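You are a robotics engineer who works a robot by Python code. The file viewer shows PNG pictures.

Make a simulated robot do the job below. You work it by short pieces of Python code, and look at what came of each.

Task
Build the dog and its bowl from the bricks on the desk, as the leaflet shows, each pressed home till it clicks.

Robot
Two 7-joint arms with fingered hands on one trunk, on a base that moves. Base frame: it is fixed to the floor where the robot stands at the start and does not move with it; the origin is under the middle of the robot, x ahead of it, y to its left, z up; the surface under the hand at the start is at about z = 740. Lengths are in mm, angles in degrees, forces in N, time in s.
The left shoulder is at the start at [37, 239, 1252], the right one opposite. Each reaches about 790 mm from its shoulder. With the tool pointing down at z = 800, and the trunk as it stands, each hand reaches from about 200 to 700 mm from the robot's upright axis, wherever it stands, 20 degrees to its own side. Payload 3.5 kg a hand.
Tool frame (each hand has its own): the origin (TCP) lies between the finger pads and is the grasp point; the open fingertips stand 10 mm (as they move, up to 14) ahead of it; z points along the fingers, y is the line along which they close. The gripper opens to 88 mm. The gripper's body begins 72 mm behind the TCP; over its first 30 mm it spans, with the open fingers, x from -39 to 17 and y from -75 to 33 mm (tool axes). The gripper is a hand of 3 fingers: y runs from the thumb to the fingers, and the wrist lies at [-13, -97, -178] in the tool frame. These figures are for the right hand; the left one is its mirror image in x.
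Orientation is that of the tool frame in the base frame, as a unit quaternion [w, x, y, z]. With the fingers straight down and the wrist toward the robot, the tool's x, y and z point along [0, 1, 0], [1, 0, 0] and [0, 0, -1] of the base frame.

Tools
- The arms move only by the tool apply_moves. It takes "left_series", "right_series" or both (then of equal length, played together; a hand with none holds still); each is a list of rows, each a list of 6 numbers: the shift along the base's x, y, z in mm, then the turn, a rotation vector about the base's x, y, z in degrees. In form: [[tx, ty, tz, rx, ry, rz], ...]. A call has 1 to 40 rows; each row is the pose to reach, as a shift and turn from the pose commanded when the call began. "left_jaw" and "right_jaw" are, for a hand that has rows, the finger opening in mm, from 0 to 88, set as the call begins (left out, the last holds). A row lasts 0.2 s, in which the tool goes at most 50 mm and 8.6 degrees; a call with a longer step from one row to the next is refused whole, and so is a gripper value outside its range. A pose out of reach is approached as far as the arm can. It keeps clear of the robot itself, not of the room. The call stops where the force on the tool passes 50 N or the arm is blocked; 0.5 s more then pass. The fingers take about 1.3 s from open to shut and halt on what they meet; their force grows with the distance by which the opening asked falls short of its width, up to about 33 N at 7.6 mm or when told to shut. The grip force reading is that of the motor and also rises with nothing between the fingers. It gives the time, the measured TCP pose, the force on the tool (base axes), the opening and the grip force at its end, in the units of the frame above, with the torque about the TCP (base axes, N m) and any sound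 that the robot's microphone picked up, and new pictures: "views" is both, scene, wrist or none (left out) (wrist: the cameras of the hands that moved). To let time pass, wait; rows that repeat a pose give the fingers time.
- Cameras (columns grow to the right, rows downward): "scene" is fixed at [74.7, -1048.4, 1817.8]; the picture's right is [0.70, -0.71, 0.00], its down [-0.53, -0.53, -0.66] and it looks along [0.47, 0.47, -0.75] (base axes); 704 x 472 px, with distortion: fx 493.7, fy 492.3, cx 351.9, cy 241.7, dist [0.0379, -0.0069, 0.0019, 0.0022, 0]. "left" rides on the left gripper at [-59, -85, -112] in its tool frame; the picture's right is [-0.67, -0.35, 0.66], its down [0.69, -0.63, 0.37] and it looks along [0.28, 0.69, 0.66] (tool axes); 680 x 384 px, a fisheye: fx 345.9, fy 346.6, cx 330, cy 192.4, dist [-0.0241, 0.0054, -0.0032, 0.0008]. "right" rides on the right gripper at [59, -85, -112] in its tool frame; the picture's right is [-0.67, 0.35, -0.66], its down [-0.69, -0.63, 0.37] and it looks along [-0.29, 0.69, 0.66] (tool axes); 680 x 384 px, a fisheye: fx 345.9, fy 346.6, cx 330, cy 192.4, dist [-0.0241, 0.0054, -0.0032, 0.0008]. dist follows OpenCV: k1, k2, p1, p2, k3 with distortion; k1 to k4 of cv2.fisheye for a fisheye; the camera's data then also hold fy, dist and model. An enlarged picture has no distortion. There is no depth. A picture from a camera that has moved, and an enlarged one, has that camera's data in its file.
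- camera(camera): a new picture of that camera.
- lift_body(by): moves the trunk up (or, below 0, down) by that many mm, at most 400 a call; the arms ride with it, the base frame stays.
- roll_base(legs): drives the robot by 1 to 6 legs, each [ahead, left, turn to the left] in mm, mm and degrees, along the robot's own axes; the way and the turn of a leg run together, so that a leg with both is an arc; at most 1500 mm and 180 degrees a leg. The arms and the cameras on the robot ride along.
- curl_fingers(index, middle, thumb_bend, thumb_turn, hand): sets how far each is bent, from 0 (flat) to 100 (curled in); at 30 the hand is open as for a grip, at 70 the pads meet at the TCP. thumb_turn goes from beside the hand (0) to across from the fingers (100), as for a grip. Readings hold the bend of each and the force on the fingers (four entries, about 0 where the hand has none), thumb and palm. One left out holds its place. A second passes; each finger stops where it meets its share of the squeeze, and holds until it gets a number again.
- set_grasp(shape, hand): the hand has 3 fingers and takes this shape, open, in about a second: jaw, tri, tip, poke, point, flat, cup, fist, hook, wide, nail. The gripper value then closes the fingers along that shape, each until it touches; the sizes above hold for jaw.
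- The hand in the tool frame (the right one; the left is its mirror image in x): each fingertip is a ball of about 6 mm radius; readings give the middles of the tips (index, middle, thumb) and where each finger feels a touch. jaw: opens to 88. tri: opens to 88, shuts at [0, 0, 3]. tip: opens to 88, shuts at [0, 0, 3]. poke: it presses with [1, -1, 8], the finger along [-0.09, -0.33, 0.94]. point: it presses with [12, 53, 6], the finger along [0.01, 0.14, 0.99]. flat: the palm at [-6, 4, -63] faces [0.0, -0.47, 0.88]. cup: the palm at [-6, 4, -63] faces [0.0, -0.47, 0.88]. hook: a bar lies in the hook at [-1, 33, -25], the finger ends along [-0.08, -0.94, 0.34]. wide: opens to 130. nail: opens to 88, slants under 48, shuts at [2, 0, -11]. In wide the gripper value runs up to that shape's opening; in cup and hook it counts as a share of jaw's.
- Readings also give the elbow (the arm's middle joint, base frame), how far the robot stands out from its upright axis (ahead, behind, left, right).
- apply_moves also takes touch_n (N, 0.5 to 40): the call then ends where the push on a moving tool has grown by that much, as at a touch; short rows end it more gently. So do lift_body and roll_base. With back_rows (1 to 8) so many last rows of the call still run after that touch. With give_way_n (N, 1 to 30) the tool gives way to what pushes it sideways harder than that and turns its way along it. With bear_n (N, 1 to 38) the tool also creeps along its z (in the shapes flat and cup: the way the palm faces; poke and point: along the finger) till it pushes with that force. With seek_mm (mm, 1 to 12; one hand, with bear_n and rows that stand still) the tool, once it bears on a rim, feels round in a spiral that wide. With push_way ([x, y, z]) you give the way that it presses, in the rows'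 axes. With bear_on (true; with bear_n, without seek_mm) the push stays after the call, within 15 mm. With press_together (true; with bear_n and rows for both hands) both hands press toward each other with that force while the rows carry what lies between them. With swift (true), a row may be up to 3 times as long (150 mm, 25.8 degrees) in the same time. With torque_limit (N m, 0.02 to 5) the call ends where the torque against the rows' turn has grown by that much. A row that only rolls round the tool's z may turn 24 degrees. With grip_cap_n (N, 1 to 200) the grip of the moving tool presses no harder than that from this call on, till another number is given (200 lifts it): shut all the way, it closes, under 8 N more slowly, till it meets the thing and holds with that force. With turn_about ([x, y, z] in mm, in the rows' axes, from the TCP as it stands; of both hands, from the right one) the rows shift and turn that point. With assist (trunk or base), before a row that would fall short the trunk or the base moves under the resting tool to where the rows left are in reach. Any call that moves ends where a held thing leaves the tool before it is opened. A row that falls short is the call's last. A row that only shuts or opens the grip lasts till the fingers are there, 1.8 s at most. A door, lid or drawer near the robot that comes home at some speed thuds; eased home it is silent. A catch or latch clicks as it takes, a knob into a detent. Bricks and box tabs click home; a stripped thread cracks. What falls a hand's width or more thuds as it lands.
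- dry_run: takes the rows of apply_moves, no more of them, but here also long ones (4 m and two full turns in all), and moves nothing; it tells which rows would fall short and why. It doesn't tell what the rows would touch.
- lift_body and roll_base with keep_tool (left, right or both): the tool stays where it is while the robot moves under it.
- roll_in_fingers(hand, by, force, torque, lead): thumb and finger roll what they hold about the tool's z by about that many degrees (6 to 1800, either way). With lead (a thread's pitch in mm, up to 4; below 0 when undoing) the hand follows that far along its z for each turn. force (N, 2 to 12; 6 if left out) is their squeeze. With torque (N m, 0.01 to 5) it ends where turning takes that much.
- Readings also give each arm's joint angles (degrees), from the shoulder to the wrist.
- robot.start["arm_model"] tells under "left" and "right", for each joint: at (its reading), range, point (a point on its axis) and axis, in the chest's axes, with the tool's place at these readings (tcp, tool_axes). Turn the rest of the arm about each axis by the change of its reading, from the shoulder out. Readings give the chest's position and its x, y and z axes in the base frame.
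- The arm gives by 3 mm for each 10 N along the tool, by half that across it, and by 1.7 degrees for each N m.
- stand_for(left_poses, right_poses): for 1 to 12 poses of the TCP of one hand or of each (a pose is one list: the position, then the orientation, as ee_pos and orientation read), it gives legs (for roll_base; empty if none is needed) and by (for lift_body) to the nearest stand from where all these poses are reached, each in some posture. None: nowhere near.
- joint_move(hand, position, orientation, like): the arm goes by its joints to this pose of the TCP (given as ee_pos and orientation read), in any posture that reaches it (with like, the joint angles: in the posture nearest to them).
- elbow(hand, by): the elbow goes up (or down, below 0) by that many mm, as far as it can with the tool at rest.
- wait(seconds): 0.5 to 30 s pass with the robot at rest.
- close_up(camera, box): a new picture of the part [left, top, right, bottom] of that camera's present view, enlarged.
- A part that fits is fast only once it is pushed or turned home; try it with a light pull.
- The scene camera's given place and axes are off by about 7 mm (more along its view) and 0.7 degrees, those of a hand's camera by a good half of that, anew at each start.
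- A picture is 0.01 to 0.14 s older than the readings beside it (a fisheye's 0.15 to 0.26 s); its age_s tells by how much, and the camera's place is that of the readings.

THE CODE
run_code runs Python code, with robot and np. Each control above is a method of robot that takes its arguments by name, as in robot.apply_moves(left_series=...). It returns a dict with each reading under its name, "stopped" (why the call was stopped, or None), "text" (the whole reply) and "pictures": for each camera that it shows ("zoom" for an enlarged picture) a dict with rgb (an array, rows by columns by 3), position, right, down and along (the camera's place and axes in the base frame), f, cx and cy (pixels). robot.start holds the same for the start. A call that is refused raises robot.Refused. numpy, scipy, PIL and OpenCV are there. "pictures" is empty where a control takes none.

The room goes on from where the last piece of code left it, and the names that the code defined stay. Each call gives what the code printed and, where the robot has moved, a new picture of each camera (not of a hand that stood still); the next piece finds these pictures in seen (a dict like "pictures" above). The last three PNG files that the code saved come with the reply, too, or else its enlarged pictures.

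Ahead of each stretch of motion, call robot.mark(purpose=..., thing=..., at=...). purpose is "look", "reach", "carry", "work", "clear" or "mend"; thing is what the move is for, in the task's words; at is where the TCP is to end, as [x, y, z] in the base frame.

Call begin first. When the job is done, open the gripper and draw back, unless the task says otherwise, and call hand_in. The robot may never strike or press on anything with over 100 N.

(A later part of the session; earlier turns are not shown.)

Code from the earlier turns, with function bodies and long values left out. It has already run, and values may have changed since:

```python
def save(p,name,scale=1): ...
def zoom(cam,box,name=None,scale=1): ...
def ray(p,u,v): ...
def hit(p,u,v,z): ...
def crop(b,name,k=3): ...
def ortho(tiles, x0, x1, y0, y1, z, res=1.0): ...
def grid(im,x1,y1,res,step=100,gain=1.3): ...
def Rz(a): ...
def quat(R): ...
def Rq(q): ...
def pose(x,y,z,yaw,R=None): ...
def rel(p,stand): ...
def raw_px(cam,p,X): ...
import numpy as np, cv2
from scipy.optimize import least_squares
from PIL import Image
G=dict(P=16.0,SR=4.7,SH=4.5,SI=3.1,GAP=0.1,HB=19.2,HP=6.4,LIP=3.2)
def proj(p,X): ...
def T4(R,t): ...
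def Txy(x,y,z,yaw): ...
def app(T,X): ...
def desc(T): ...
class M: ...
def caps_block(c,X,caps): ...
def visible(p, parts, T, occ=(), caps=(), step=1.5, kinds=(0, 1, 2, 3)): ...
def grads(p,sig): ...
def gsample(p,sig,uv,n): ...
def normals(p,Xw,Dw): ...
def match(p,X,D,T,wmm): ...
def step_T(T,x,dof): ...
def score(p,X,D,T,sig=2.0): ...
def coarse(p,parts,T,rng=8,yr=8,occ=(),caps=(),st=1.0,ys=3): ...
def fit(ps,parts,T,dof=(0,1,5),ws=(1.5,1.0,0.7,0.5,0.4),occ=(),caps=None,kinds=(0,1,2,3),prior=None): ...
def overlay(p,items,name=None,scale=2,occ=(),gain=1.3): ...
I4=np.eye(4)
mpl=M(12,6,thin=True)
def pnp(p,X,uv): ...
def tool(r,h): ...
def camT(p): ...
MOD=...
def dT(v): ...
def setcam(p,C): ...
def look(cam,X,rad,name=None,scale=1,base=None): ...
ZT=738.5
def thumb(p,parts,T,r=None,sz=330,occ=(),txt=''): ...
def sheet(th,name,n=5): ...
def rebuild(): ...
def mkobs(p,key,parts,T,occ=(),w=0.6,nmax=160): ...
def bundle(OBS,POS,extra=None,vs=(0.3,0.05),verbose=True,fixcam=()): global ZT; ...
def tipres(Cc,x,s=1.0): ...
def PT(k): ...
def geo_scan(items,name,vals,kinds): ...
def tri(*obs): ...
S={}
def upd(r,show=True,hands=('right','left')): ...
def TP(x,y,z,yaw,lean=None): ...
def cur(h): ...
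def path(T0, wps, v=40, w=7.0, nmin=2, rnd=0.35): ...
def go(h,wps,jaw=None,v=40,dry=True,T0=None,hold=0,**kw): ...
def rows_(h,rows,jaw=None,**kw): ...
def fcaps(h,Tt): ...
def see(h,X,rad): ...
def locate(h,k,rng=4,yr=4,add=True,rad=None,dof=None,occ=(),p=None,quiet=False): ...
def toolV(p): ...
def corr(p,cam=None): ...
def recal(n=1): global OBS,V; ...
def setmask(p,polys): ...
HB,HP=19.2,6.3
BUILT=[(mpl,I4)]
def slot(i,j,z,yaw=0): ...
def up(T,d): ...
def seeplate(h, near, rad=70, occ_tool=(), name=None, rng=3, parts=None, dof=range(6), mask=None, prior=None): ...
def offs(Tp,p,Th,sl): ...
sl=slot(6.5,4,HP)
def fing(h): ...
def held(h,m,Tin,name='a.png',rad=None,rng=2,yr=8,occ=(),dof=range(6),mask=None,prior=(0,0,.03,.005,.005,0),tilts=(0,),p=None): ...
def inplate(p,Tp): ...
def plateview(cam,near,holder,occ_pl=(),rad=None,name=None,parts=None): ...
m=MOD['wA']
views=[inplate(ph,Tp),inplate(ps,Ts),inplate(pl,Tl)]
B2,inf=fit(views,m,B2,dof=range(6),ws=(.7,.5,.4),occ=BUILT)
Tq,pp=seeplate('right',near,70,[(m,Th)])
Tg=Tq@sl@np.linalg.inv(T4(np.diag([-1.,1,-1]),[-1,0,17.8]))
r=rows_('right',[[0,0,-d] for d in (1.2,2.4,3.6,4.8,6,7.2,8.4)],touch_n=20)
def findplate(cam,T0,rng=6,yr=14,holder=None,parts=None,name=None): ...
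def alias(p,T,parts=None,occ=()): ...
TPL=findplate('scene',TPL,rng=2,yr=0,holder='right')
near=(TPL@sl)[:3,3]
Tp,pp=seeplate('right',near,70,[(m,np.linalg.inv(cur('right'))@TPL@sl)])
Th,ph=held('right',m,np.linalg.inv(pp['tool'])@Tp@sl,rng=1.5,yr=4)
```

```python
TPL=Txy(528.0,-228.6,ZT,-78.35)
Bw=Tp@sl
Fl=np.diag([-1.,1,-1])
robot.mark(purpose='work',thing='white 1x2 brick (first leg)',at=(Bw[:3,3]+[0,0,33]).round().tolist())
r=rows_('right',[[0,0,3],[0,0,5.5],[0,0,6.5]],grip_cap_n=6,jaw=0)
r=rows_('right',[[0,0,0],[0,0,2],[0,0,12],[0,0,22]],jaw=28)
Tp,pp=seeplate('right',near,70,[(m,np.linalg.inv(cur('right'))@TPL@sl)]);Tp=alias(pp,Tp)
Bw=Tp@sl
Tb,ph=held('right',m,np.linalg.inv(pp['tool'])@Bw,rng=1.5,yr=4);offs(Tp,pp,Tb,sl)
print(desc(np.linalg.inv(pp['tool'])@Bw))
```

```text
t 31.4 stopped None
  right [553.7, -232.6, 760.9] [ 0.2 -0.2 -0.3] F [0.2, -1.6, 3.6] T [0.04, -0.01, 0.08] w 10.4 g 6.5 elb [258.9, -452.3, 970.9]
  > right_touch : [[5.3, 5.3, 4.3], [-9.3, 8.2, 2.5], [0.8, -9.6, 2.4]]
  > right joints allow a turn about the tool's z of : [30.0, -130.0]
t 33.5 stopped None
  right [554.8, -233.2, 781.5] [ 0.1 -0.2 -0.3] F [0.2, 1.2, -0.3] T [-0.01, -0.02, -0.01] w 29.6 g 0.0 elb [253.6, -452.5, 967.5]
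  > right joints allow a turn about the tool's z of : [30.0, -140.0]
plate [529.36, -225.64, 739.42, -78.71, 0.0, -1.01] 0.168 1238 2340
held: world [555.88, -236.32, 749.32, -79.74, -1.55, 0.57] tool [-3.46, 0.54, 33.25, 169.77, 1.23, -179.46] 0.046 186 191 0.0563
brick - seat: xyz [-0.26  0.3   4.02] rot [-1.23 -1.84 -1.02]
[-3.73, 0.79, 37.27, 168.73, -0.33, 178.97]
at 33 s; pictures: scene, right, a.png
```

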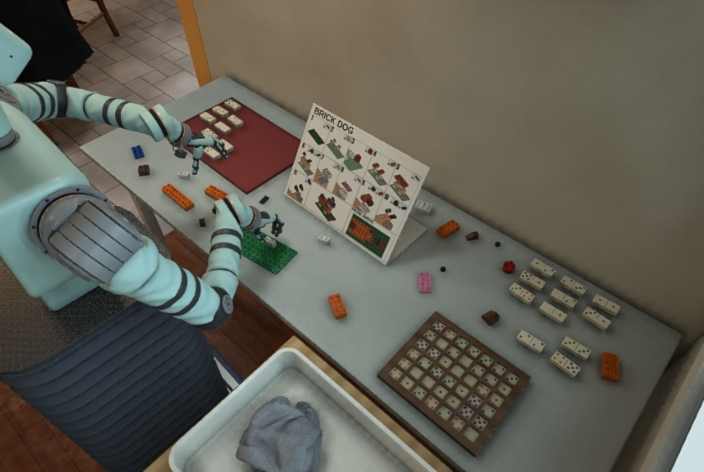

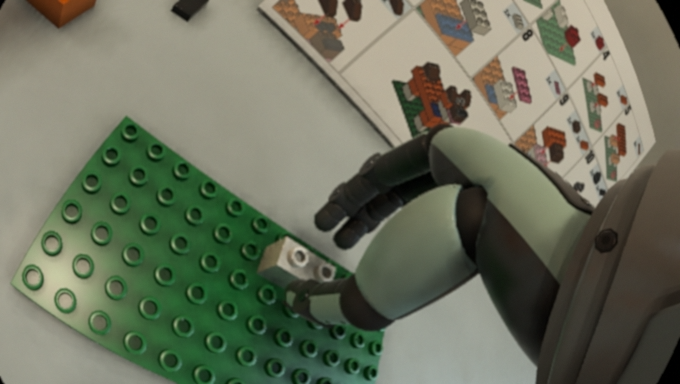

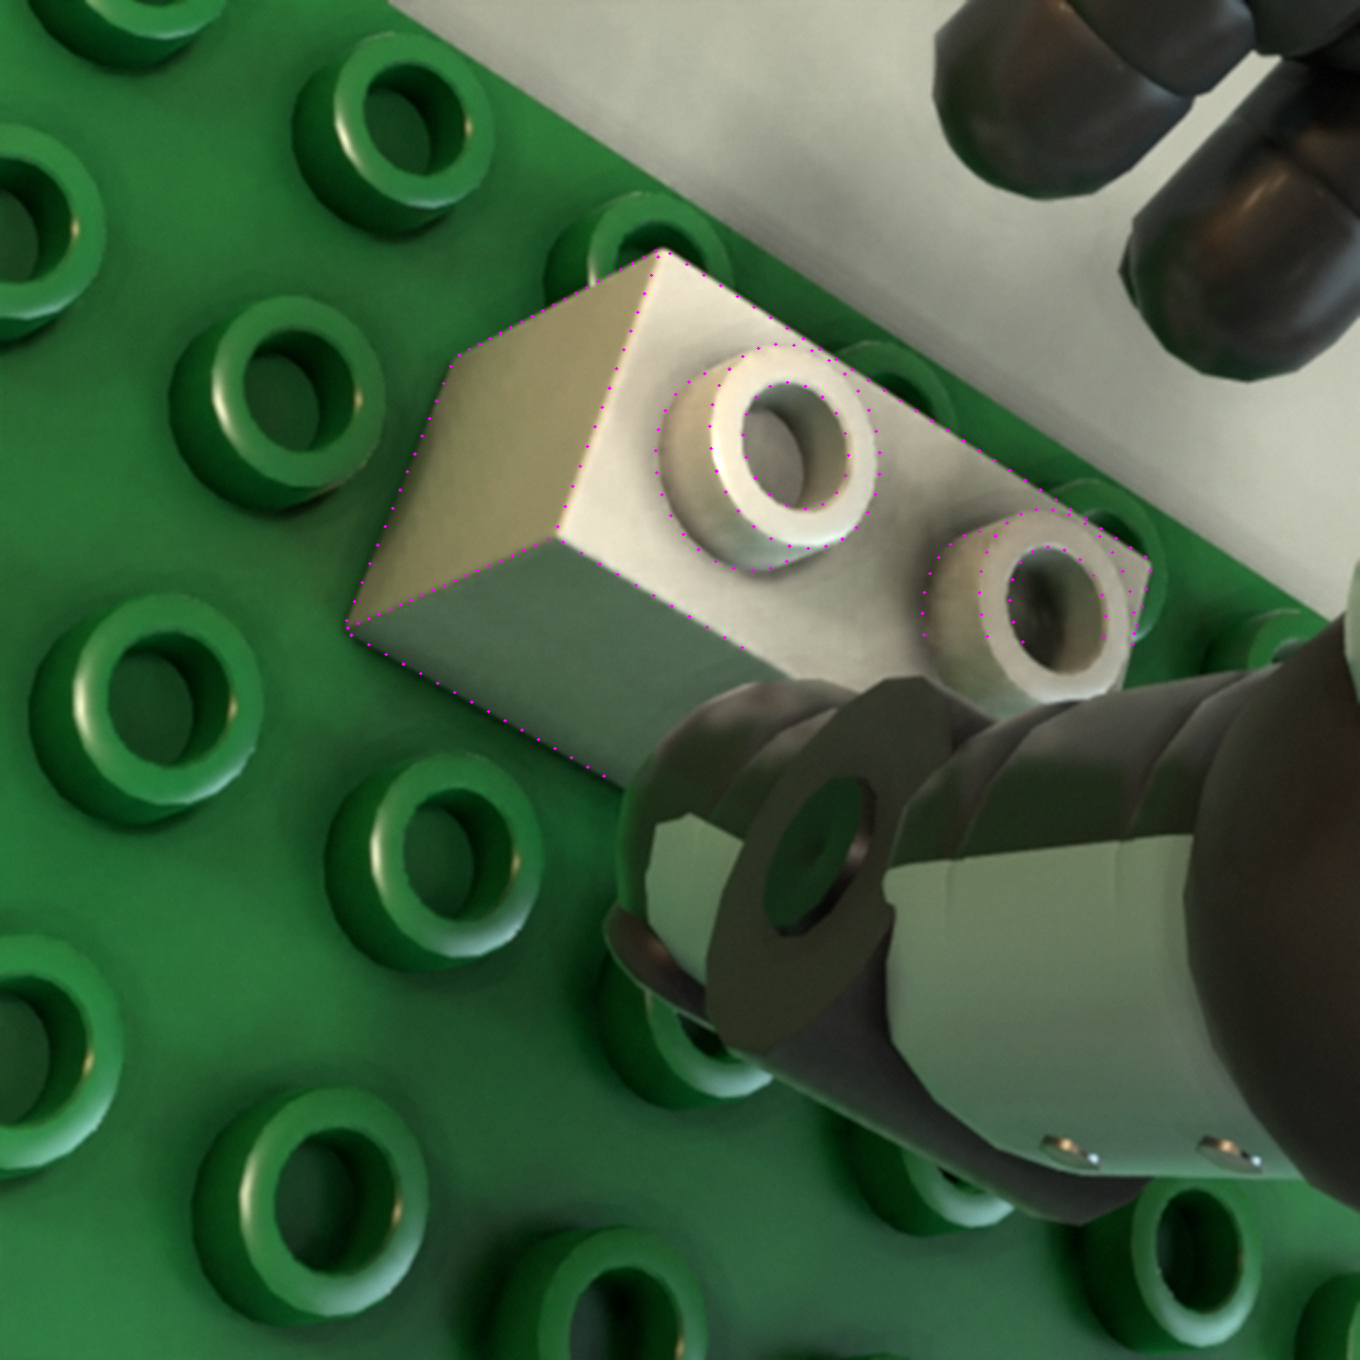

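```python
def seeplate(h,near,rad=70,occ_tool=(),name=None,rng=3,parts=None,dof=range(6),mask=None,prior=None,yr=2,p=None,zs=(0,-2.5,2.5)):
    if p is None: p=see(h,near,rad)
    occ=[(m,p['tool']@T) for m,T in occ_tool]
    if mask is not None: setmask(p,mask)
    parts=parts or BUILT;best=None
    for dz in zs:
        T=up(TPL,dz)
        if rng: T=coarse(p,parts,T,rng=rng,yr=yr,ys=1,occ=occ,caps=p['caps'],st=0.75)
        T,inf=fit(p,parts,T,dof=(0,1,2,5),ws=(1.5,1.2,1,.7),occ=occ)
        T,inf=fit(p,parts,T,dof=dof,ws=(.7,.5,.4),occ=occ,prior=prior)
        sc=inf['used']/inf['n']-inf['med']
        if best is None or sc>best[0]: best=(sc,T,inf)
        if sc>0.78: break
    sc,T,inf=best
    T=alias(p,T,parts,occ)
    if name: overlay(p,[(parts,T)],name,2,occ)
    print('plate',desc(T),inf['med'],inf['used'],inf['n'],'age',p['age_s'])
    return T,p
Tp,pp=seeplate('right',near,70,[(m,Tb)],name='b.png')
Tb,ph=held('right',m,Tb,rng=1.5,yr=4,name=None);offs(Tp,pp,Tb,sl);print(desc(pp['tool']),S['right_ee_pos'])
```

```text
plate [529.3, -225.12, 742.1, -79.19, -0.19, 0.06] 0.083 2133 2286 age 0.201
held: world [555.96, -236.34, 749.19, -79.76, -1.53, 0.58] tool [-3.48, 0.62, 33.38, 169.79, 1.2, -179.44] 0.041 186 191 0.0562
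brick - seat: xyz [ 0.1  -0.02  0.72] rot [-1.22 -0.76 -0.56]
[555.29, -232.68, 782.55, 90.03, 0.32, 179.92] [554.8, -233.2, 781.5]
at 33 s; pictures: b.png
```

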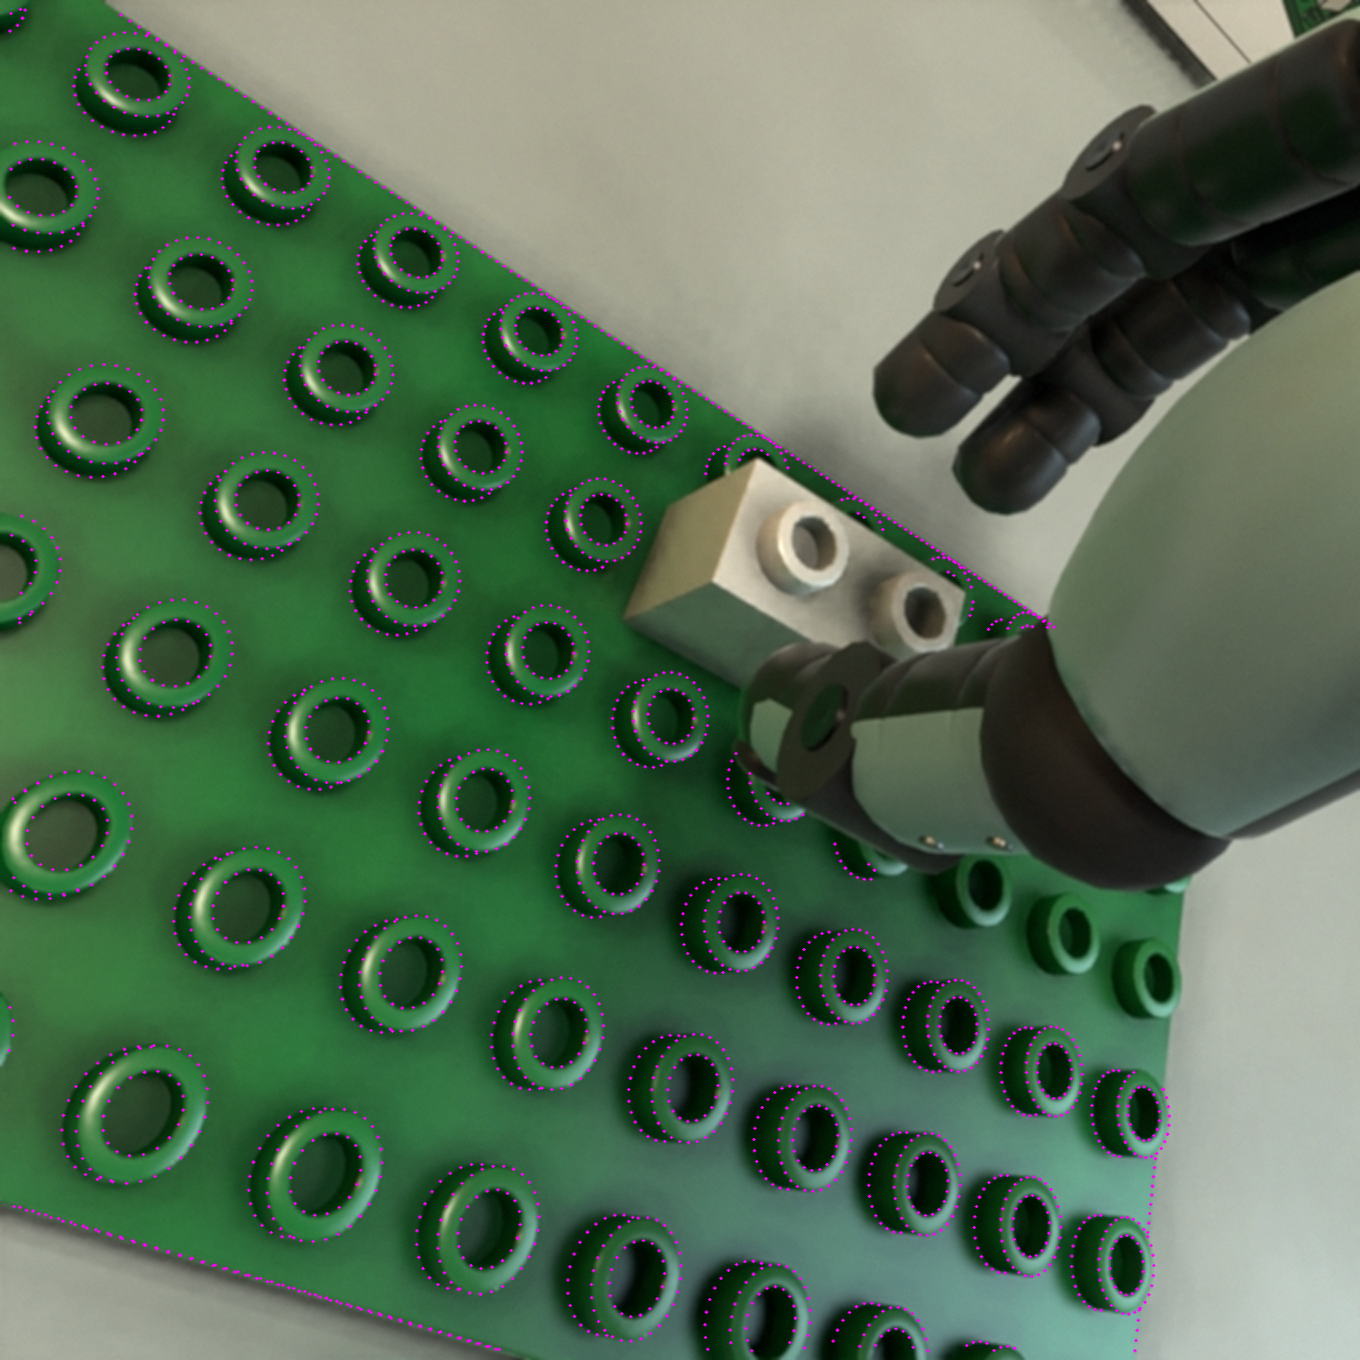

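```python
TPL=Txy(528.8,-225.6,ZT,-79.2)
Bw=Tp@sl
hov=Bw@np.linalg.inv(T4(Fl,[-2,5,37.5]))
r=go('right',[up(pp['tool'],3.5),hov],T0=pp['tool'],jaw=0,grip_cap_n=10,v=10,hold=1)
fing('right')
r=rows_('right',[[0,0,-d] for d in (2,4,5.5,7,8.5,10,11.5,13,14.5,16)],touch_n=24)
fing('right')
Tp,pp=seeplate('right',near,70,[(m,np.linalg.inv(cur('right'))@TPL@sl)])
Tb,ph=held('right',m,np.linalg.inv(pp['tool'])@Tp@sl,rng=1.5,yr=4);offs(Tp,pp,Tb,sl)
print(r['text'])
```

```text
t 34.7 stopped None
  right [548.8, -235.2, 786.7] [10.7 -0.1 -0.3] F [0.3, -0.8, -0.1] T [0.0, 0.01, 0.03] w 2.9 g 0.1 elb [262.0, -476.2, 977.1]
  > right joints allow a turn about the tool's z of : [40.0, -140.0]
  tips [[5.0, 5.8, 3.9], [-9.5, 4.1, 2.8], [0.0, -9.2, 2.2]] touch [[5.3, 5.3, 4.3], [-9.3, 8.2, 2.5], [0.8, -9.6, 2.4]] ff [0.0, 0.0, 0.0, 0.0, 0.0, 0.1] bend [70.0, 70.0, 66.0, 100.0]
t 37.0 stopped None
  right [551.0, -235.0, 778.4] [10.7 -0.6  0. ] F [2.3, 1.4, 19.8] T [0.12, -0.05, -0.01] w 0.0 g 10.4 elb [261.9, -477.6, 977.0]
  > right_touch : [[5.2, 0.7, 6.9], None, None]
  > right joints allow a turn about the tool's z of : [40.0, -130.0]
  > heard : click
  tips [[5.3, -1.3, 1.0], [-8.8, 0.3, 1.9], [-3.0, -5.3, 1.6]] touch [[5.2, 0.7, 6.9], None, None] ff [27.1, 0.1, 0.1, 0.0, 0.0, 0.0] bend [71.0, 72.0, 71.0, 100.0]
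plate [528.47, -224.76, 739.91, -79.16, -0.1, 0.15] 0.091 2261 2415 age 0.178
held: world [554.61, -235.8, 747.46, -79.56, -0.33, 0.52] tool [-2.73, 2.12, 31.74, -179.75, 0.43, 180.0] 0.022 120 123 0.0548
brick - seat: xyz [-0.42  0.16  1.16] rot [-0.16 -0.41 -0.39]
time_s: 37.0
left_ee_pos: [543.7, -10.7, 916.2]
left_orientation: [0.0, 0.707, 0.707, -0.001]
left_ft_force: [-0.9, 0.3, -0.1]
left_torque: [0.02, 0.0, -0.01]
left_grip_width: 87.8
left_grasp_force: 0.1
left_shape: jaw
left_bend: [30.0, 30.0, 30.0, 97.0]
left_finger forces: [0.0, 0.0, 0.1, 0.0, 0.0, 0.0]
left_fingertips: [[-4.8, 49.3, 2.1], [9.3, 49.8, 3.8], [0.2, -49.7, 1.2]]
left_joint angles: [38.1, 52.8, -54.8, 120.4, 51.3, -92.2, 98.0]
left_elbow: [312.9, 255.7, 1107.0]
right_ee_pos: [551.0, -235.0, 778.4]
right_orientation: [0.003, 0.638, 0.77, 0.004]
right_ft_force: [2.3, 1.4, 19.8]
right_torque: [0.12, -0.05, -0.01]
right_grip_width: 0.0
right_grasp_force: 10.4
right_shape: jaw
right_bend: [71.0, 72.0, 71.0, 100.0]
right_finger forces: [27.1, 0.1, 0.1, 0.0, 0.0, 0.0]
right_fingertips: [[5.3, -1.3, 1.0], [-8.8, 0.3, 1.9], [-3.0, -5.3, 1.6]]
right_touch: [[5.2, 0.7, 6.9], -, -]
right_joint angles: [22.1, 14.4, -45.3, 88.8, 19.0, -74.1, 65.6]
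right_elbow: [261.9, -477.6, 977.0]
right joints allow a turn about the tool's z of: [40.0, -130.0]
trunk travel left (down, up): [-324.0, 130.0]
robot x, y, heading: [110.7, -188.4, 0.1]
stands out: [498.0, 258.0, 516.0, 358.0]
chest position: [94.1, -190.5, 1250.1]
chest axes: [[0.9989, 0.0003, -0.0464], [-0.0003, 1.0, -0.0009], [0.0464, 0.0009, 0.9989]]
heard: click
at 37 s; pictures: scene, right, a.png
```

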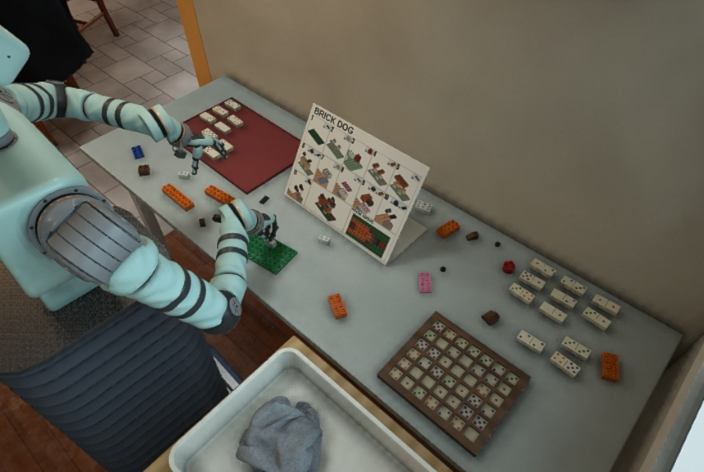

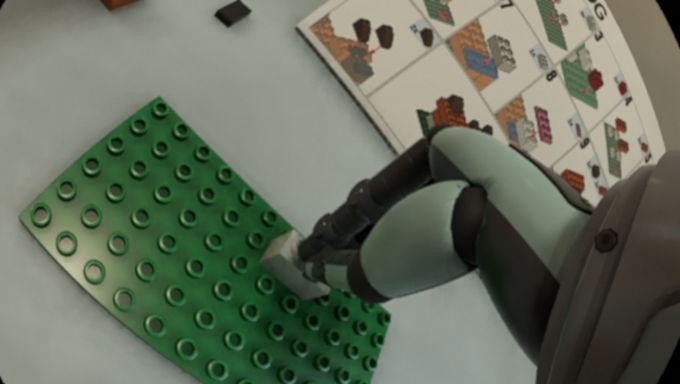

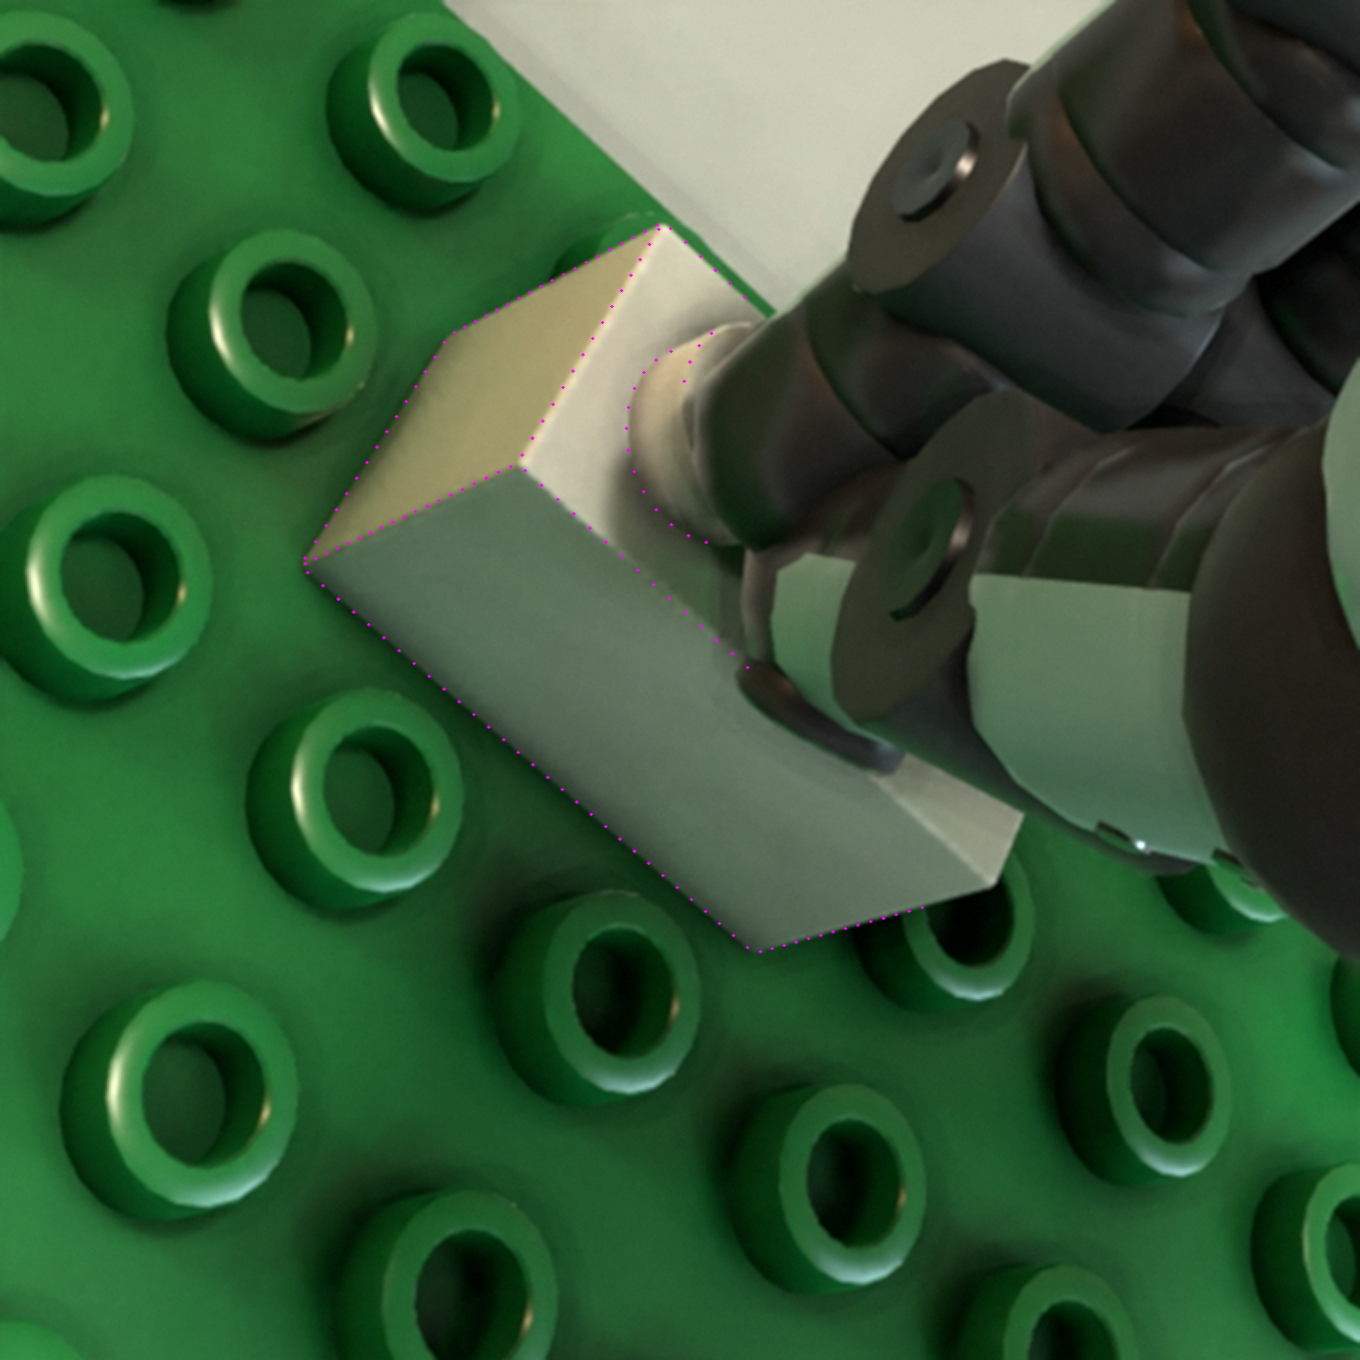

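```python
def grads(p,sig):
    key=('g2',sig)
    if key not in p:
        im=p['rgb'].astype(np.float32)
        nm=cv2.GaussianBlur(im.mean(2),(0,0),14)[...,None]*1.0+15
        im=cv2.GaussianBlur(im,(0,0),sig)
        p[key]=(cv2.Sobel(im,cv2.CV_32F,1,0,ksize=3)/8/nm,cv2.Sobel(im,cv2.CV_32F,0,1,ksize=3)/8/nm)
    return p[key]
def resid_report(p,parts,T,occ=(),w=0.5):
    # mean outward offset (mm) of each straight edge and each circle kind
    m_,Tm=parts
    X,D,K=visible(p,[(m_,I4)],T@Tm,occ,p.get('caps',()),0.6);W=T@Tm
    q,n,wt,ppm=match(p,X,D,W,w);uv=proj(p,app(W,X));e=np.sum((q-uv)*n,1)
    rows=[]
    def sens(dX): return np.sum((proj(p,app(W,X+dX*0.1))-uv)*n,1)/0.1
    c=np.zeros((len(X),2))
    if len(m_.studs): c=m_.studs[np.argmin(np.linalg.norm(X[:,None,:2]-m_.studs[None],axis=2),1)]
    rad=np.c_[X[:,:2]-c,np.zeros(len(X))];rad/=np.linalg.norm(rad,axis=1)[:,None]+1e-9
    ez=np.array([0,0,1.]);k0=(K==0)[:,None]
    J=np.c_[sens(k0*np.sign(X)*[1,0,0]),sens(k0*np.sign(X)*[0,1,0]),sens((X[:,2:]>m_.h-.01)*ez),sens(np.isin(K,(1,2))[:,None]*ez),sens((K==1)[:,None]*rad),sens((K==2)[:,None]*rad),sens((K==3)[:,None]*rad),sens((X[:,2:]<.01)*ez)]
    return J/ppm,e/ppm,wt
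def solve_geo(L):
    J=np.vstack([l[0] for l in L]);e=np.concatenate([l[1] for l in L]);w=np.concatenate([l[2] for l in L])
    s=least_squares(lambda x:np.r_[np.sqrt(w)*(J@x-e),x*0.3],np.zeros(J.shape[1]),loss='cauchy',f_scale=.1)
    print('da,db,dh,dSH,dSRtop,dSI,dSRbase,dbottom',s.x.round(2))
pw=see('right',near,45)
Tp,pp=seeplate('right',near,70,[(m,Tb)],p=pp)
occ=[(m,Tp@sl)]
solve_geo([resid_report(q,(mpl,I4),Tp,occ) for q in (pp,pw,ph)])
solve_geo([resid_report(q,(m,sl),Tp,[(mpl,Tp)],w=.7) for q in (pp,pw,ph)])
Tb,ph=held('right',m,Tb,rng=0,p=ph,name=None);offs(Tp,pp,Tb,sl)
overlay(pw,[([(mpl,I4),(m,sl)],Tp)],'a.png');
```

```text
plate [528.46, -224.76, 739.97, -79.17, -0.09, 0.15] 0.092 2201 2419 age 0.178
da,db,dh,dSH,dSRtop,dSI,dSRbase,dbottom [-0.22 -0.12  0.3  -0.37 -0.1   0.05  0.05  0.45]
da,db,dh,dSH,dSRtop,dSI,dSRbase,dbottom [ 0.12  0.    0.42 -0.23 -0.14  0.    0.05  0.  ]
held: world [554.78, -235.88, 747.22, -79.6, -0.36, 0.5] tool [-2.84, 2.27, 31.98, -179.71, 0.46, 179.97] 0.019 119 123 0.0547
brick - seat: xyz [-0.24  0.08  0.86] rot [-0.2  -0.39 -0.42]
at 37 s; pictures: a.png
```

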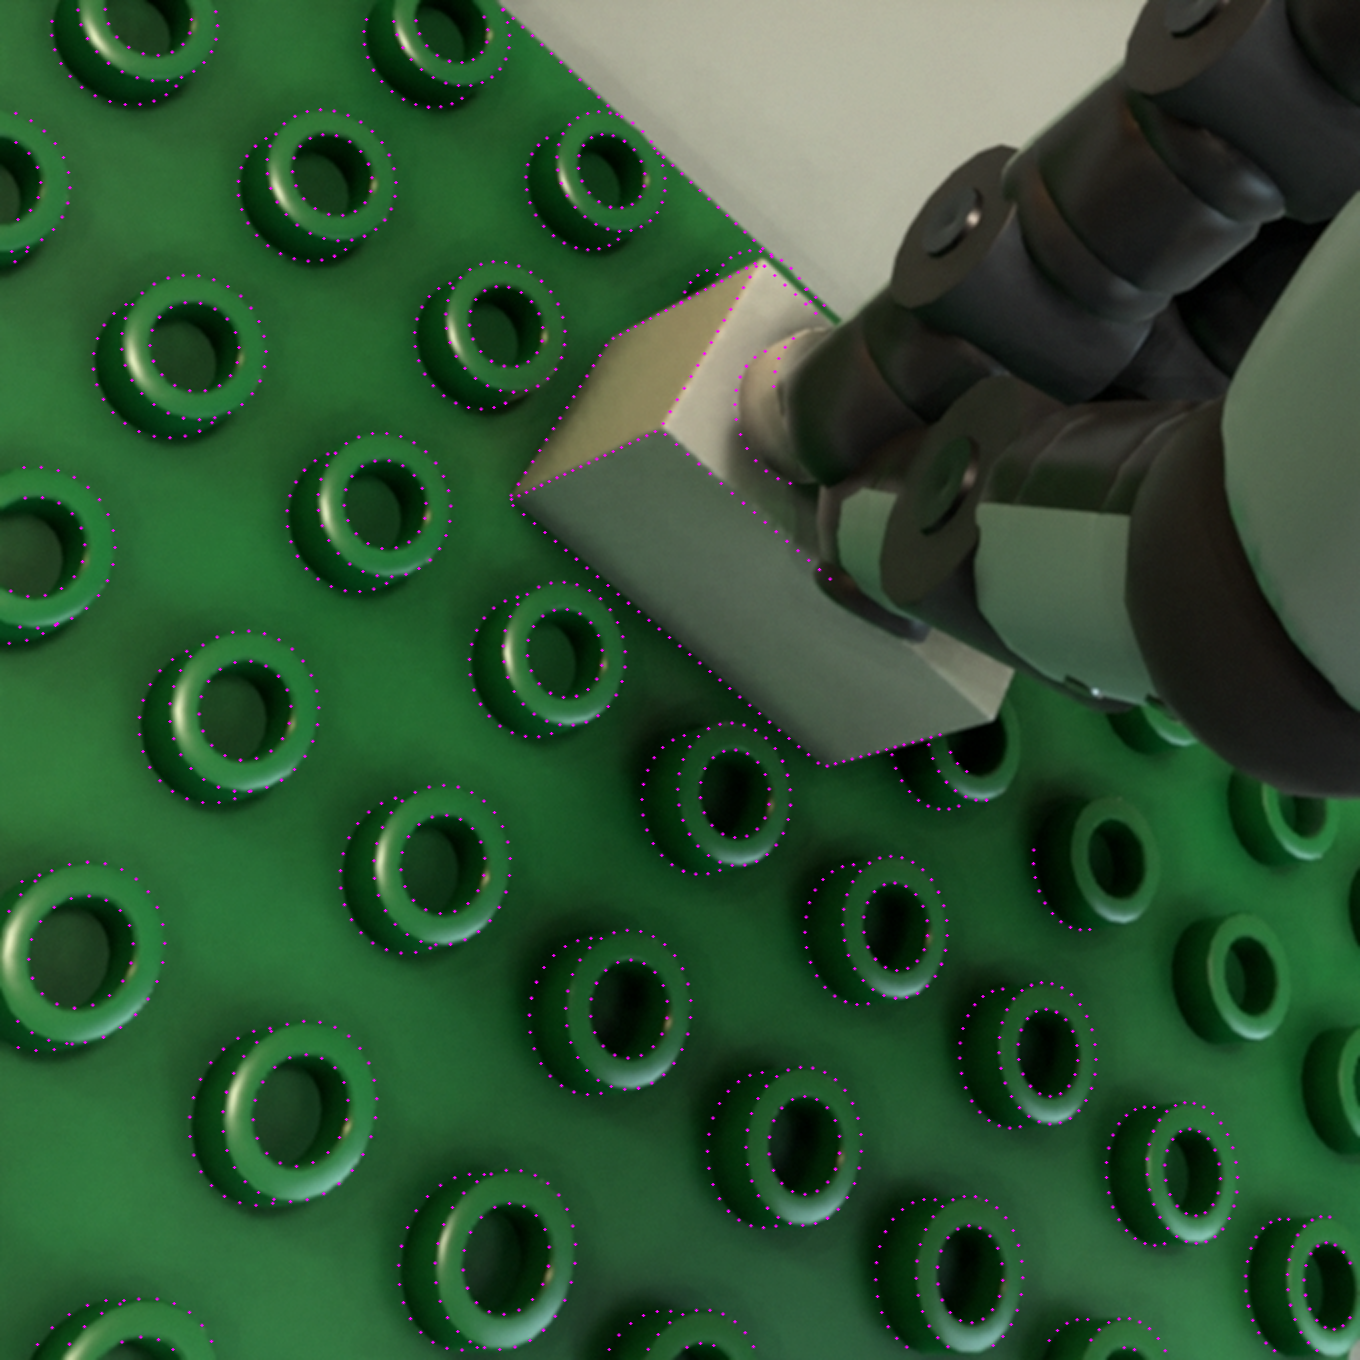

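```python
G.update(SH=4.05,SR=4.65,SI=2.93,GAP=0.22,HB=19.2,HP=6.3);rebuild()
for it in range(2):
    Tp,pp=seeplate('right',near,70,[(m,Tb)],p=pp)
    occ=[(m,Tp@sl)]
    solve_geo([resid_report(q,(mpl,I4),Tp,occ) for q in (pp,pw,ph)])
    solve_geo([resid_report(q,(m,sl),Tp,[(mpl,Tp)],w=.7) for q in (pp,pw,ph)])
    Tb,ph=held('right',m,Tb,rng=0,p=ph,name=None);offs(Tp,pp,Tb,sl)
    break
# the earlier three-camera views as a second check
B3,inf=fit(views,m,B2,dof=range(6),ws=(.7,.5,.4),occ=BUILT);B4,i4=fit(views[0],m,B2,dof=range(6),ws=(.7,.5,.4),occ=BUILT)
print(desc(np.linalg.inv(sl)@B3),inf['med'],'| single',desc(np.linalg.inv(sl)@B4),i4['med'])
```

```text
plate [528.36, -224.73, 740.3, -79.16, -0.04, -0.04] 0.067 2180 2425 age 0.178
da,db,dh,dSH,dSRtop,dSI,dSRbase,dbottom [-0.31 -0.04  0.08 -0.   -0.06  0.03  0.08  2.17]
da,db,dh,dSH,dSRtop,dSI,dSRbase,dbottom [ 0.03 -0.07  0.1   0.04 -0.13  0.    0.1   0.  ]
held: world [555.45, -236.15, 746.3, -79.63, -0.4, 0.5] tool [-3.24, 2.87, 32.91, -179.67, 0.5, 179.98] 0.024 119 126 0.0536
brick - seat: xyz [ 0.51 -0.22 -0.29] rot [-0.25 -0.6  -0.47]
[0.16, -0.29, 3.37, -3.29, -9.79, 1.97] 0.058 | single [0.33, -0.06, 2.95, -2.9, -9.6, 1.55] 0.053
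at 37 s; pictures: none, as the robot has not moved
```

```python
G['GAP']=0.26;rebuild()
BUILT=[(mpl,I4),(MOD['wA'],sl)]
TPL=Txy(528.4,-224.8,ZT+0.8,-79.16)
def gripT(h,zb,xo=-1,yo=0,yaw=0):
    # pose of the piece in the tool frame; yaw 0: its length along the tool's x
    return T4(Fl@Rz(yaw),[xo if h=='right' else -xo,yo,zb])
def best_grip(h,W,zb,want_yaw,xo=-1,yaws=(0,180)):
    c=[]
    for a in yaws:
        Tg=gripT(h,zb,xo,0,a);Tt=W@np.linalg.inv(Tg)
        yw=np.degrees(np.arctan2(Tt[1,1],Tt[0,1]));c.append((abs((yw-want_yaw+180)%360-180),Tg,Tt,yw))
    c.sort(key=lambda q:q[0]);print('tool yaw',round(c[0][3],1));return c[0][1],c[0][2]
def aim(h,k,Tg,name='a.png',rng=4,yr=4,mask=None):
    # measure the piece from the hover; returns (tool now, tool at grasp) in this picture's frame
    m=MOD[k];p=see(h,app(PT(k),[0,0,8]),max(np.hypot(m.a,m.b)*1.2+10,32))
    if mask is not None: setmask(p,mask)
    dz=(p['tool'][2,3]-S[h+'_ee_pos'][2])/2
    T=coarse(p,[(m,I4)],up(PT(k),dz),rng=rng,yr=yr,ys=2,caps=p['caps'])
    T,inf=fit(p,m,T,dof=(0,1,2,5) if not(m.kind=='round' and m.nx==1) else (0,1,2),ws=(1.5,1,.7,.5,.4),prior=[0,0,0.25,0,0,0])
    print(k,desc(T),'d',(T[:3,3]-PT(k)[:3,3]).round(2),inf['med'],inf['used'],inf['n'])
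    if name: overlay(p,[(m,T)],name,1)
    return p['tool'],T@np.linalg.inv(Tg)
k='wB';Tg,Tt=best_grip('right',PT(k),17.5,0)
robot.mark(purpose='reach',thing='white 1x2 brick (second leg)',at=Tt[:3,3].round().tolist())
c0=cur('right')
r=go('right',[up(c0,32),up(Tt,45),up(Tt,32)],jaw=32,v=38)
T0,Tt=aim('right',k,Tg)
```

```text
tool yaw 23.5
t 38.9 stopped None
  right [672.7, -335.8, 779.1] [23.6  0.7 -0.2] F [-0.6, -0.2, -0.7] T [0.0, 0.0, 0.01] w 31.2 g 0.1 elb [349.0, -518.3, 1042.2]
  > right joints allow a turn about the tool's z of : [90.0, -50.0]
wB [673.51, -332.89, 738.68, -66.08, 0.0, 0.0] d [-0.86  1.73 -0.05] 0.067 219 224
at 39 s; pictures: scene, right, a.png
```

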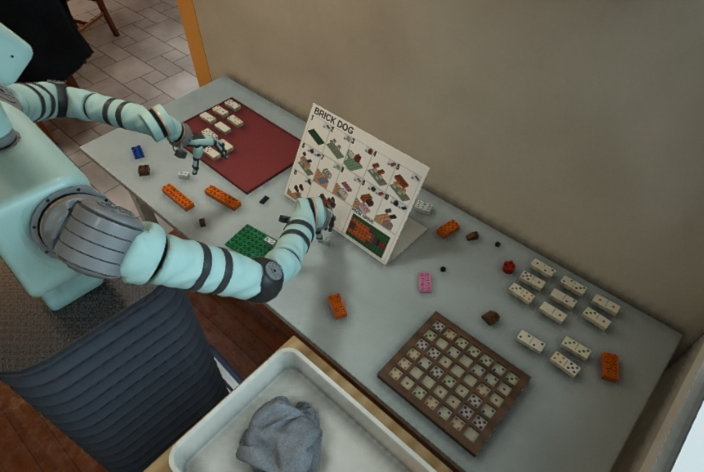

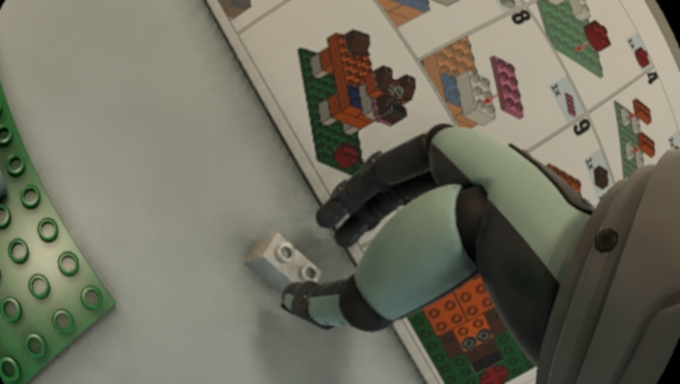

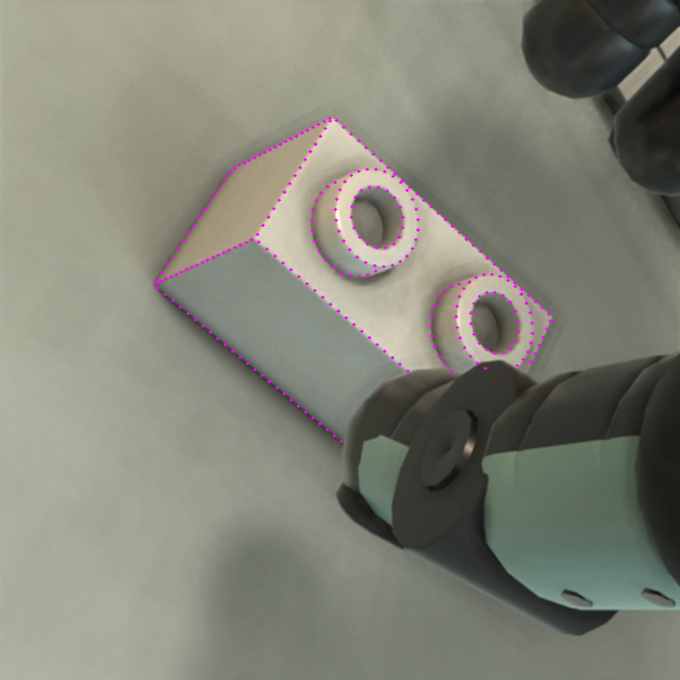

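```python
def cmd(h,T=None):
    T=(cur(h) if T is None else T).copy();F=np.array(S[h+'_ft_force'],float)
    if np.linalg.norm(F)>2.5:
        z=T[:3,2];fa=(F@z)*z;T[:3,3]-=0.3*fa+0.15*(F-fa)
    return T
def measure(h,m,Th,sl,multi=True,name='a.png',tilts=(0,),rng=1.5,yr=6,mask=None,cams=None,rad=70):
    global TPL
    near=(TPL@sl)[:3,3]
    Tp,pp=seeplate(h,near,rad,[(m,Th)])
    occ=[(mm,Tp@T) for mm,T in BUILT]
    Th,ph=held(h,m,Th,rng=rng,yr=yr,tilts=tilts,name=None,mask=mask,occ=occ)
    Bp=np.linalg.inv(Tp)@ph['tool']@Th;vs=[inplate(ph,Tp)]
    d=desc(Tp);TPL=Txy(d[0],d[1],TPL[2,3]*0.8+0.2*d[2],d[3])
    print(' single',end=' ');seat=offs(Tp,pp,Th,sl)
    for cam in (cams or []):
        q,Tq=plateview(cam,near,h,[(m,Bp)],110 if cam=='scene' else 70);vs.append(inplate(q,Tq))
    if len(vs)>1:
        Bp,inf=fit(vs,m,Bp,dof=range(6),ws=(.8,.6,.5,.4),occ=BUILT,prior=(.3,.3,.3,.1,.1,.1))
        Th=np.linalg.inv(pp['tool'])@Tp@Bp;print(' multi',inf['med'],end=' ');seat=offs(Tp,pp,Th,sl)
    if name: sheet([thumb(v,m,Bp,sz=600,occ=BUILT) for v in vs]+[cv2.resize(overlay(pp,[(BUILT,Tp)],None,2,[(m,pp['tool']@Th)]),(600,600),interpolation=cv2.INTER_AREA)],name,len(vs)+1)
    return Th,pp['tool'],seat,Tp
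h='right';m=MOD[k]
r=go(h,Tt,T0=T0,v=22)
r=rows_(h,[[0,0,0]],jaw=0,grip_cap_n=12);fing(h)
Th,ph=held(h,m,Tg,name=None)
sl=slot(6.5,1,HP)
def near_slot(sl,W,sym=2):
    # the turn of the slot that needs the least turning from W
    c=[sl@Txy(0,0,0,360/sym*i) for i in range(sym)]
    return max(c,key=lambda s:np.trace((TPL@s)[:3,:3]@W[:3,:3].T))
sl=near_slot(sl,cur(h)@Th)
seat=TPL@sl@np.linalg.inv(Th)
robot.mark(purpose='carry',thing='white 1x2 brick (second leg)',at=seat[:3,3].round().tolist())
r=go(h,[up(cur(h),45),up(seat,42),up(seat,8)],v=38);fing(h)
Th,T0,seat,Tp=measure(h,m,Th,sl,cams=['scene','left'])
```

```text
t 40.4 stopped None
  right [672.2, -333.7, 756.1] [23.8 -0.1  0.2] F [-0.1, 0.9, -0.5] T [0.02, 0.0, 0.02] w 31.2 g 0.0 elb [346.4, -504.5, 1040.6]
  > right joints allow a turn about the tool's z of : [80.0, -10.0]
t 41.7 stopped None
  right [672.2, -333.8, 756.0] [23.8 -0.1  0.2] F [0.3, 0.0, 0.4] T [0.0, 0.02, -0.05] w 11.0 g 12.3 elb [346.4, -504.5, 1040.6]
  > left_mean force : [-0.09, 0.18, -0.03]
  > right_mean force : [0.01, 0.06, 0.17]
  > right_touch : [[5.1, 7.3, 2.7], [-9.5, 5.9, 3.5], [0.3, -8.5, 2.6]]
  > right joints allow a turn about the tool's z of : [80.0, -10.0]
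  tips [[5.4, 10.5, 3.3], [-8.9, 10.8, 4.1], [0.0, -12.6, 1.7]] touch [[5.1, 7.3, 2.7], [-9.5, 5.9, 3.5], [0.3, -8.5, 2.6]] ff [4.8, 3.3, 0.0, 0.0, 7.9, 0.1] bend [66.0, 66.0, 64.0, 100.0]
held: world [672.71, -335.47, 739.57, -69.98, -0.45, 0.57] tool [-1.15, -1.79, 17.59, -176.19, 0.6, -179.43] 0.044 155 158 0.0558
t 44.0 stopped None
  right [509.4, -242.8, 771.8] [14.4  0.4  0.4] F [-0.2, -0.3, -0.1] T [-0.01, 0.02, 0.0] w 10.5 g 11.8 elb [238.6, -502.2, 973.1]
  > right_touch : [[4.6, 6.8, 3.4], [-9.1, 5.9, 3.9], [0.3, -9.0, 3.0]]
  > right joints allow a turn about the tool's z of : [50.0, -280.0]
  tips [[4.0, 10.1, 3.5], [-8.9, 10.8, 4.1], [0.0, -12.6, 1.7]] touch [[4.6, 6.8, 3.4], [-9.1, 5.9, 3.9], [0.3, -9.0, 3.0]] ff [7.2, 4.6, 0.0, 0.0, 11.9, 0.0] bend [67.0, 66.0, 64.0, 100.0]
plate [528.72, -225.91, 737.81, -79.18, -0.05, 0.0] 0.072 2059 2390 age 0.196
held: world [509.74, -243.41, 755.05, -79.88, 0.9, -1.01] tool [-0.68, -1.07, 16.9, -175.79, -0.57, 179.54] 0.041 155 159 0.0554
 single brick - seat: xyz [ 1.59  2.72 10.93] rot [ 0.75  1.17 -0.69]
scene plate [525.43, -229.85, 744.84, -79.16, -0.08, -0.09] 0.083 2284 3366
left plate [527.25, -224.29, 739.49, -79.03, 0.11, 0.16] 0.085 1769 1960
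 multi 0.118 brick - seat: xyz [ 1.41  2.63 10.72] rot [ 0.82  1.56 -1.49]
at 44 s; pictures: scene, right
```

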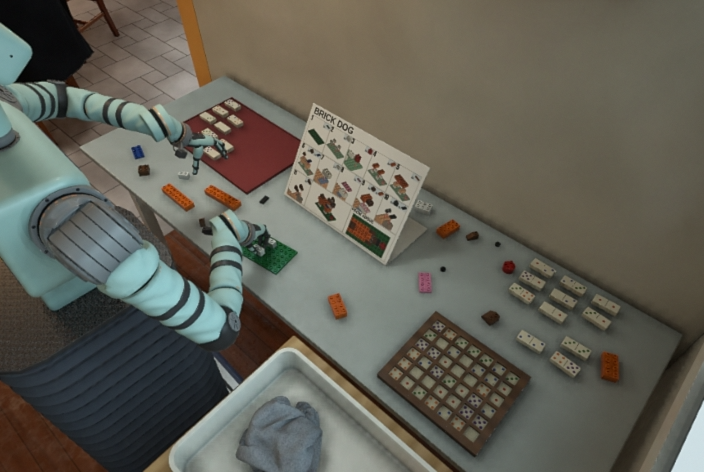

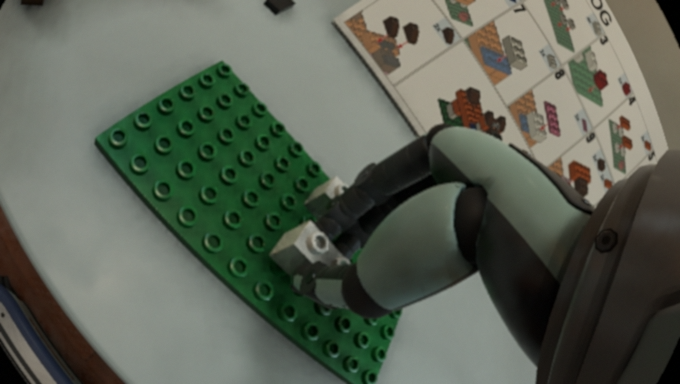

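```python
def sheet(th,name,n=5):
    th=list(th)+[np.zeros_like(th[0])]*(-len(th)%n)
    im=Image.fromarray(np.vstack([np.hstack(th[i:i+n]) for i in range(0,len(th),n)]))
    if max(im.size)>1900: f=1900/max(im.size);im=im.resize((int(im.width*f),int(im.height*f)),Image.LANCZOS)
    im.save(name)
robot.mark(purpose='work',thing='white 1x2 brick (second leg)',at=seat[:3,3].round().tolist())
r=go(h,up(seat,5.2),T0=T0,v=10);fing(h)
Th,T0,seat,Tp=measure(h,m,Th,sl,cams=['scene','left'])
```

```text
t 44.7 stopped None
  right [507.0, -244.8, 765.9] [15.9 -0.8 -0.7] F [0.6, -0.2, 0.2] T [0.04, 0.03, -0.02] w 10.5 g 11.9 elb [233.4, -508.8, 974.1]
  > right_touch : [[6.0, 6.5, 3.2], [-8.8, 5.8, 4.2], [0.2, -8.9, 1.7]]
  > right joints allow a turn about the tool's z of : [50.0, -60.0]
  tips [[4.0, 10.1, 3.5], [-8.9, 10.8, 4.1], [0.0, -12.6, 1.7]] touch [[6.0, 6.5, 3.2], [-8.8, 5.8, 4.2], [0.2, -8.9, 1.7]] ff [7.3, 4.6, 0.0, 0.0, 12.0, 0.1] bend [67.0, 66.0, 64.0, 100.0]
plate [528.51, -224.96, 738.0, -79.06, -0.62, 0.64] 0.078 1992 2330 age 0.196
held: world [507.78, -245.2, 749.87, -78.45, -0.14, 0.33] tool [-0.68, -1.12, 16.86, -175.72, -0.56, 179.5] 0.041 158 161 0.0555
 single brick - seat: xyz [-0.12 -0.02  5.67] rot [0.41 0.41 0.6 ]
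scene plate [525.25, -230.51, 745.58, -79.16, -0.14, -0.17] 0.082 2108 3316
left plate [527.18, -224.36, 739.4, -79.04, 0.11, 0.14] 0.085 1729 1929
 multi 0.094 brick - seat: xyz [-0.1  -0.09  5.44] rot [0.41 0.73 0.54]
at 45 s; pictures: scene, right, a.png
```

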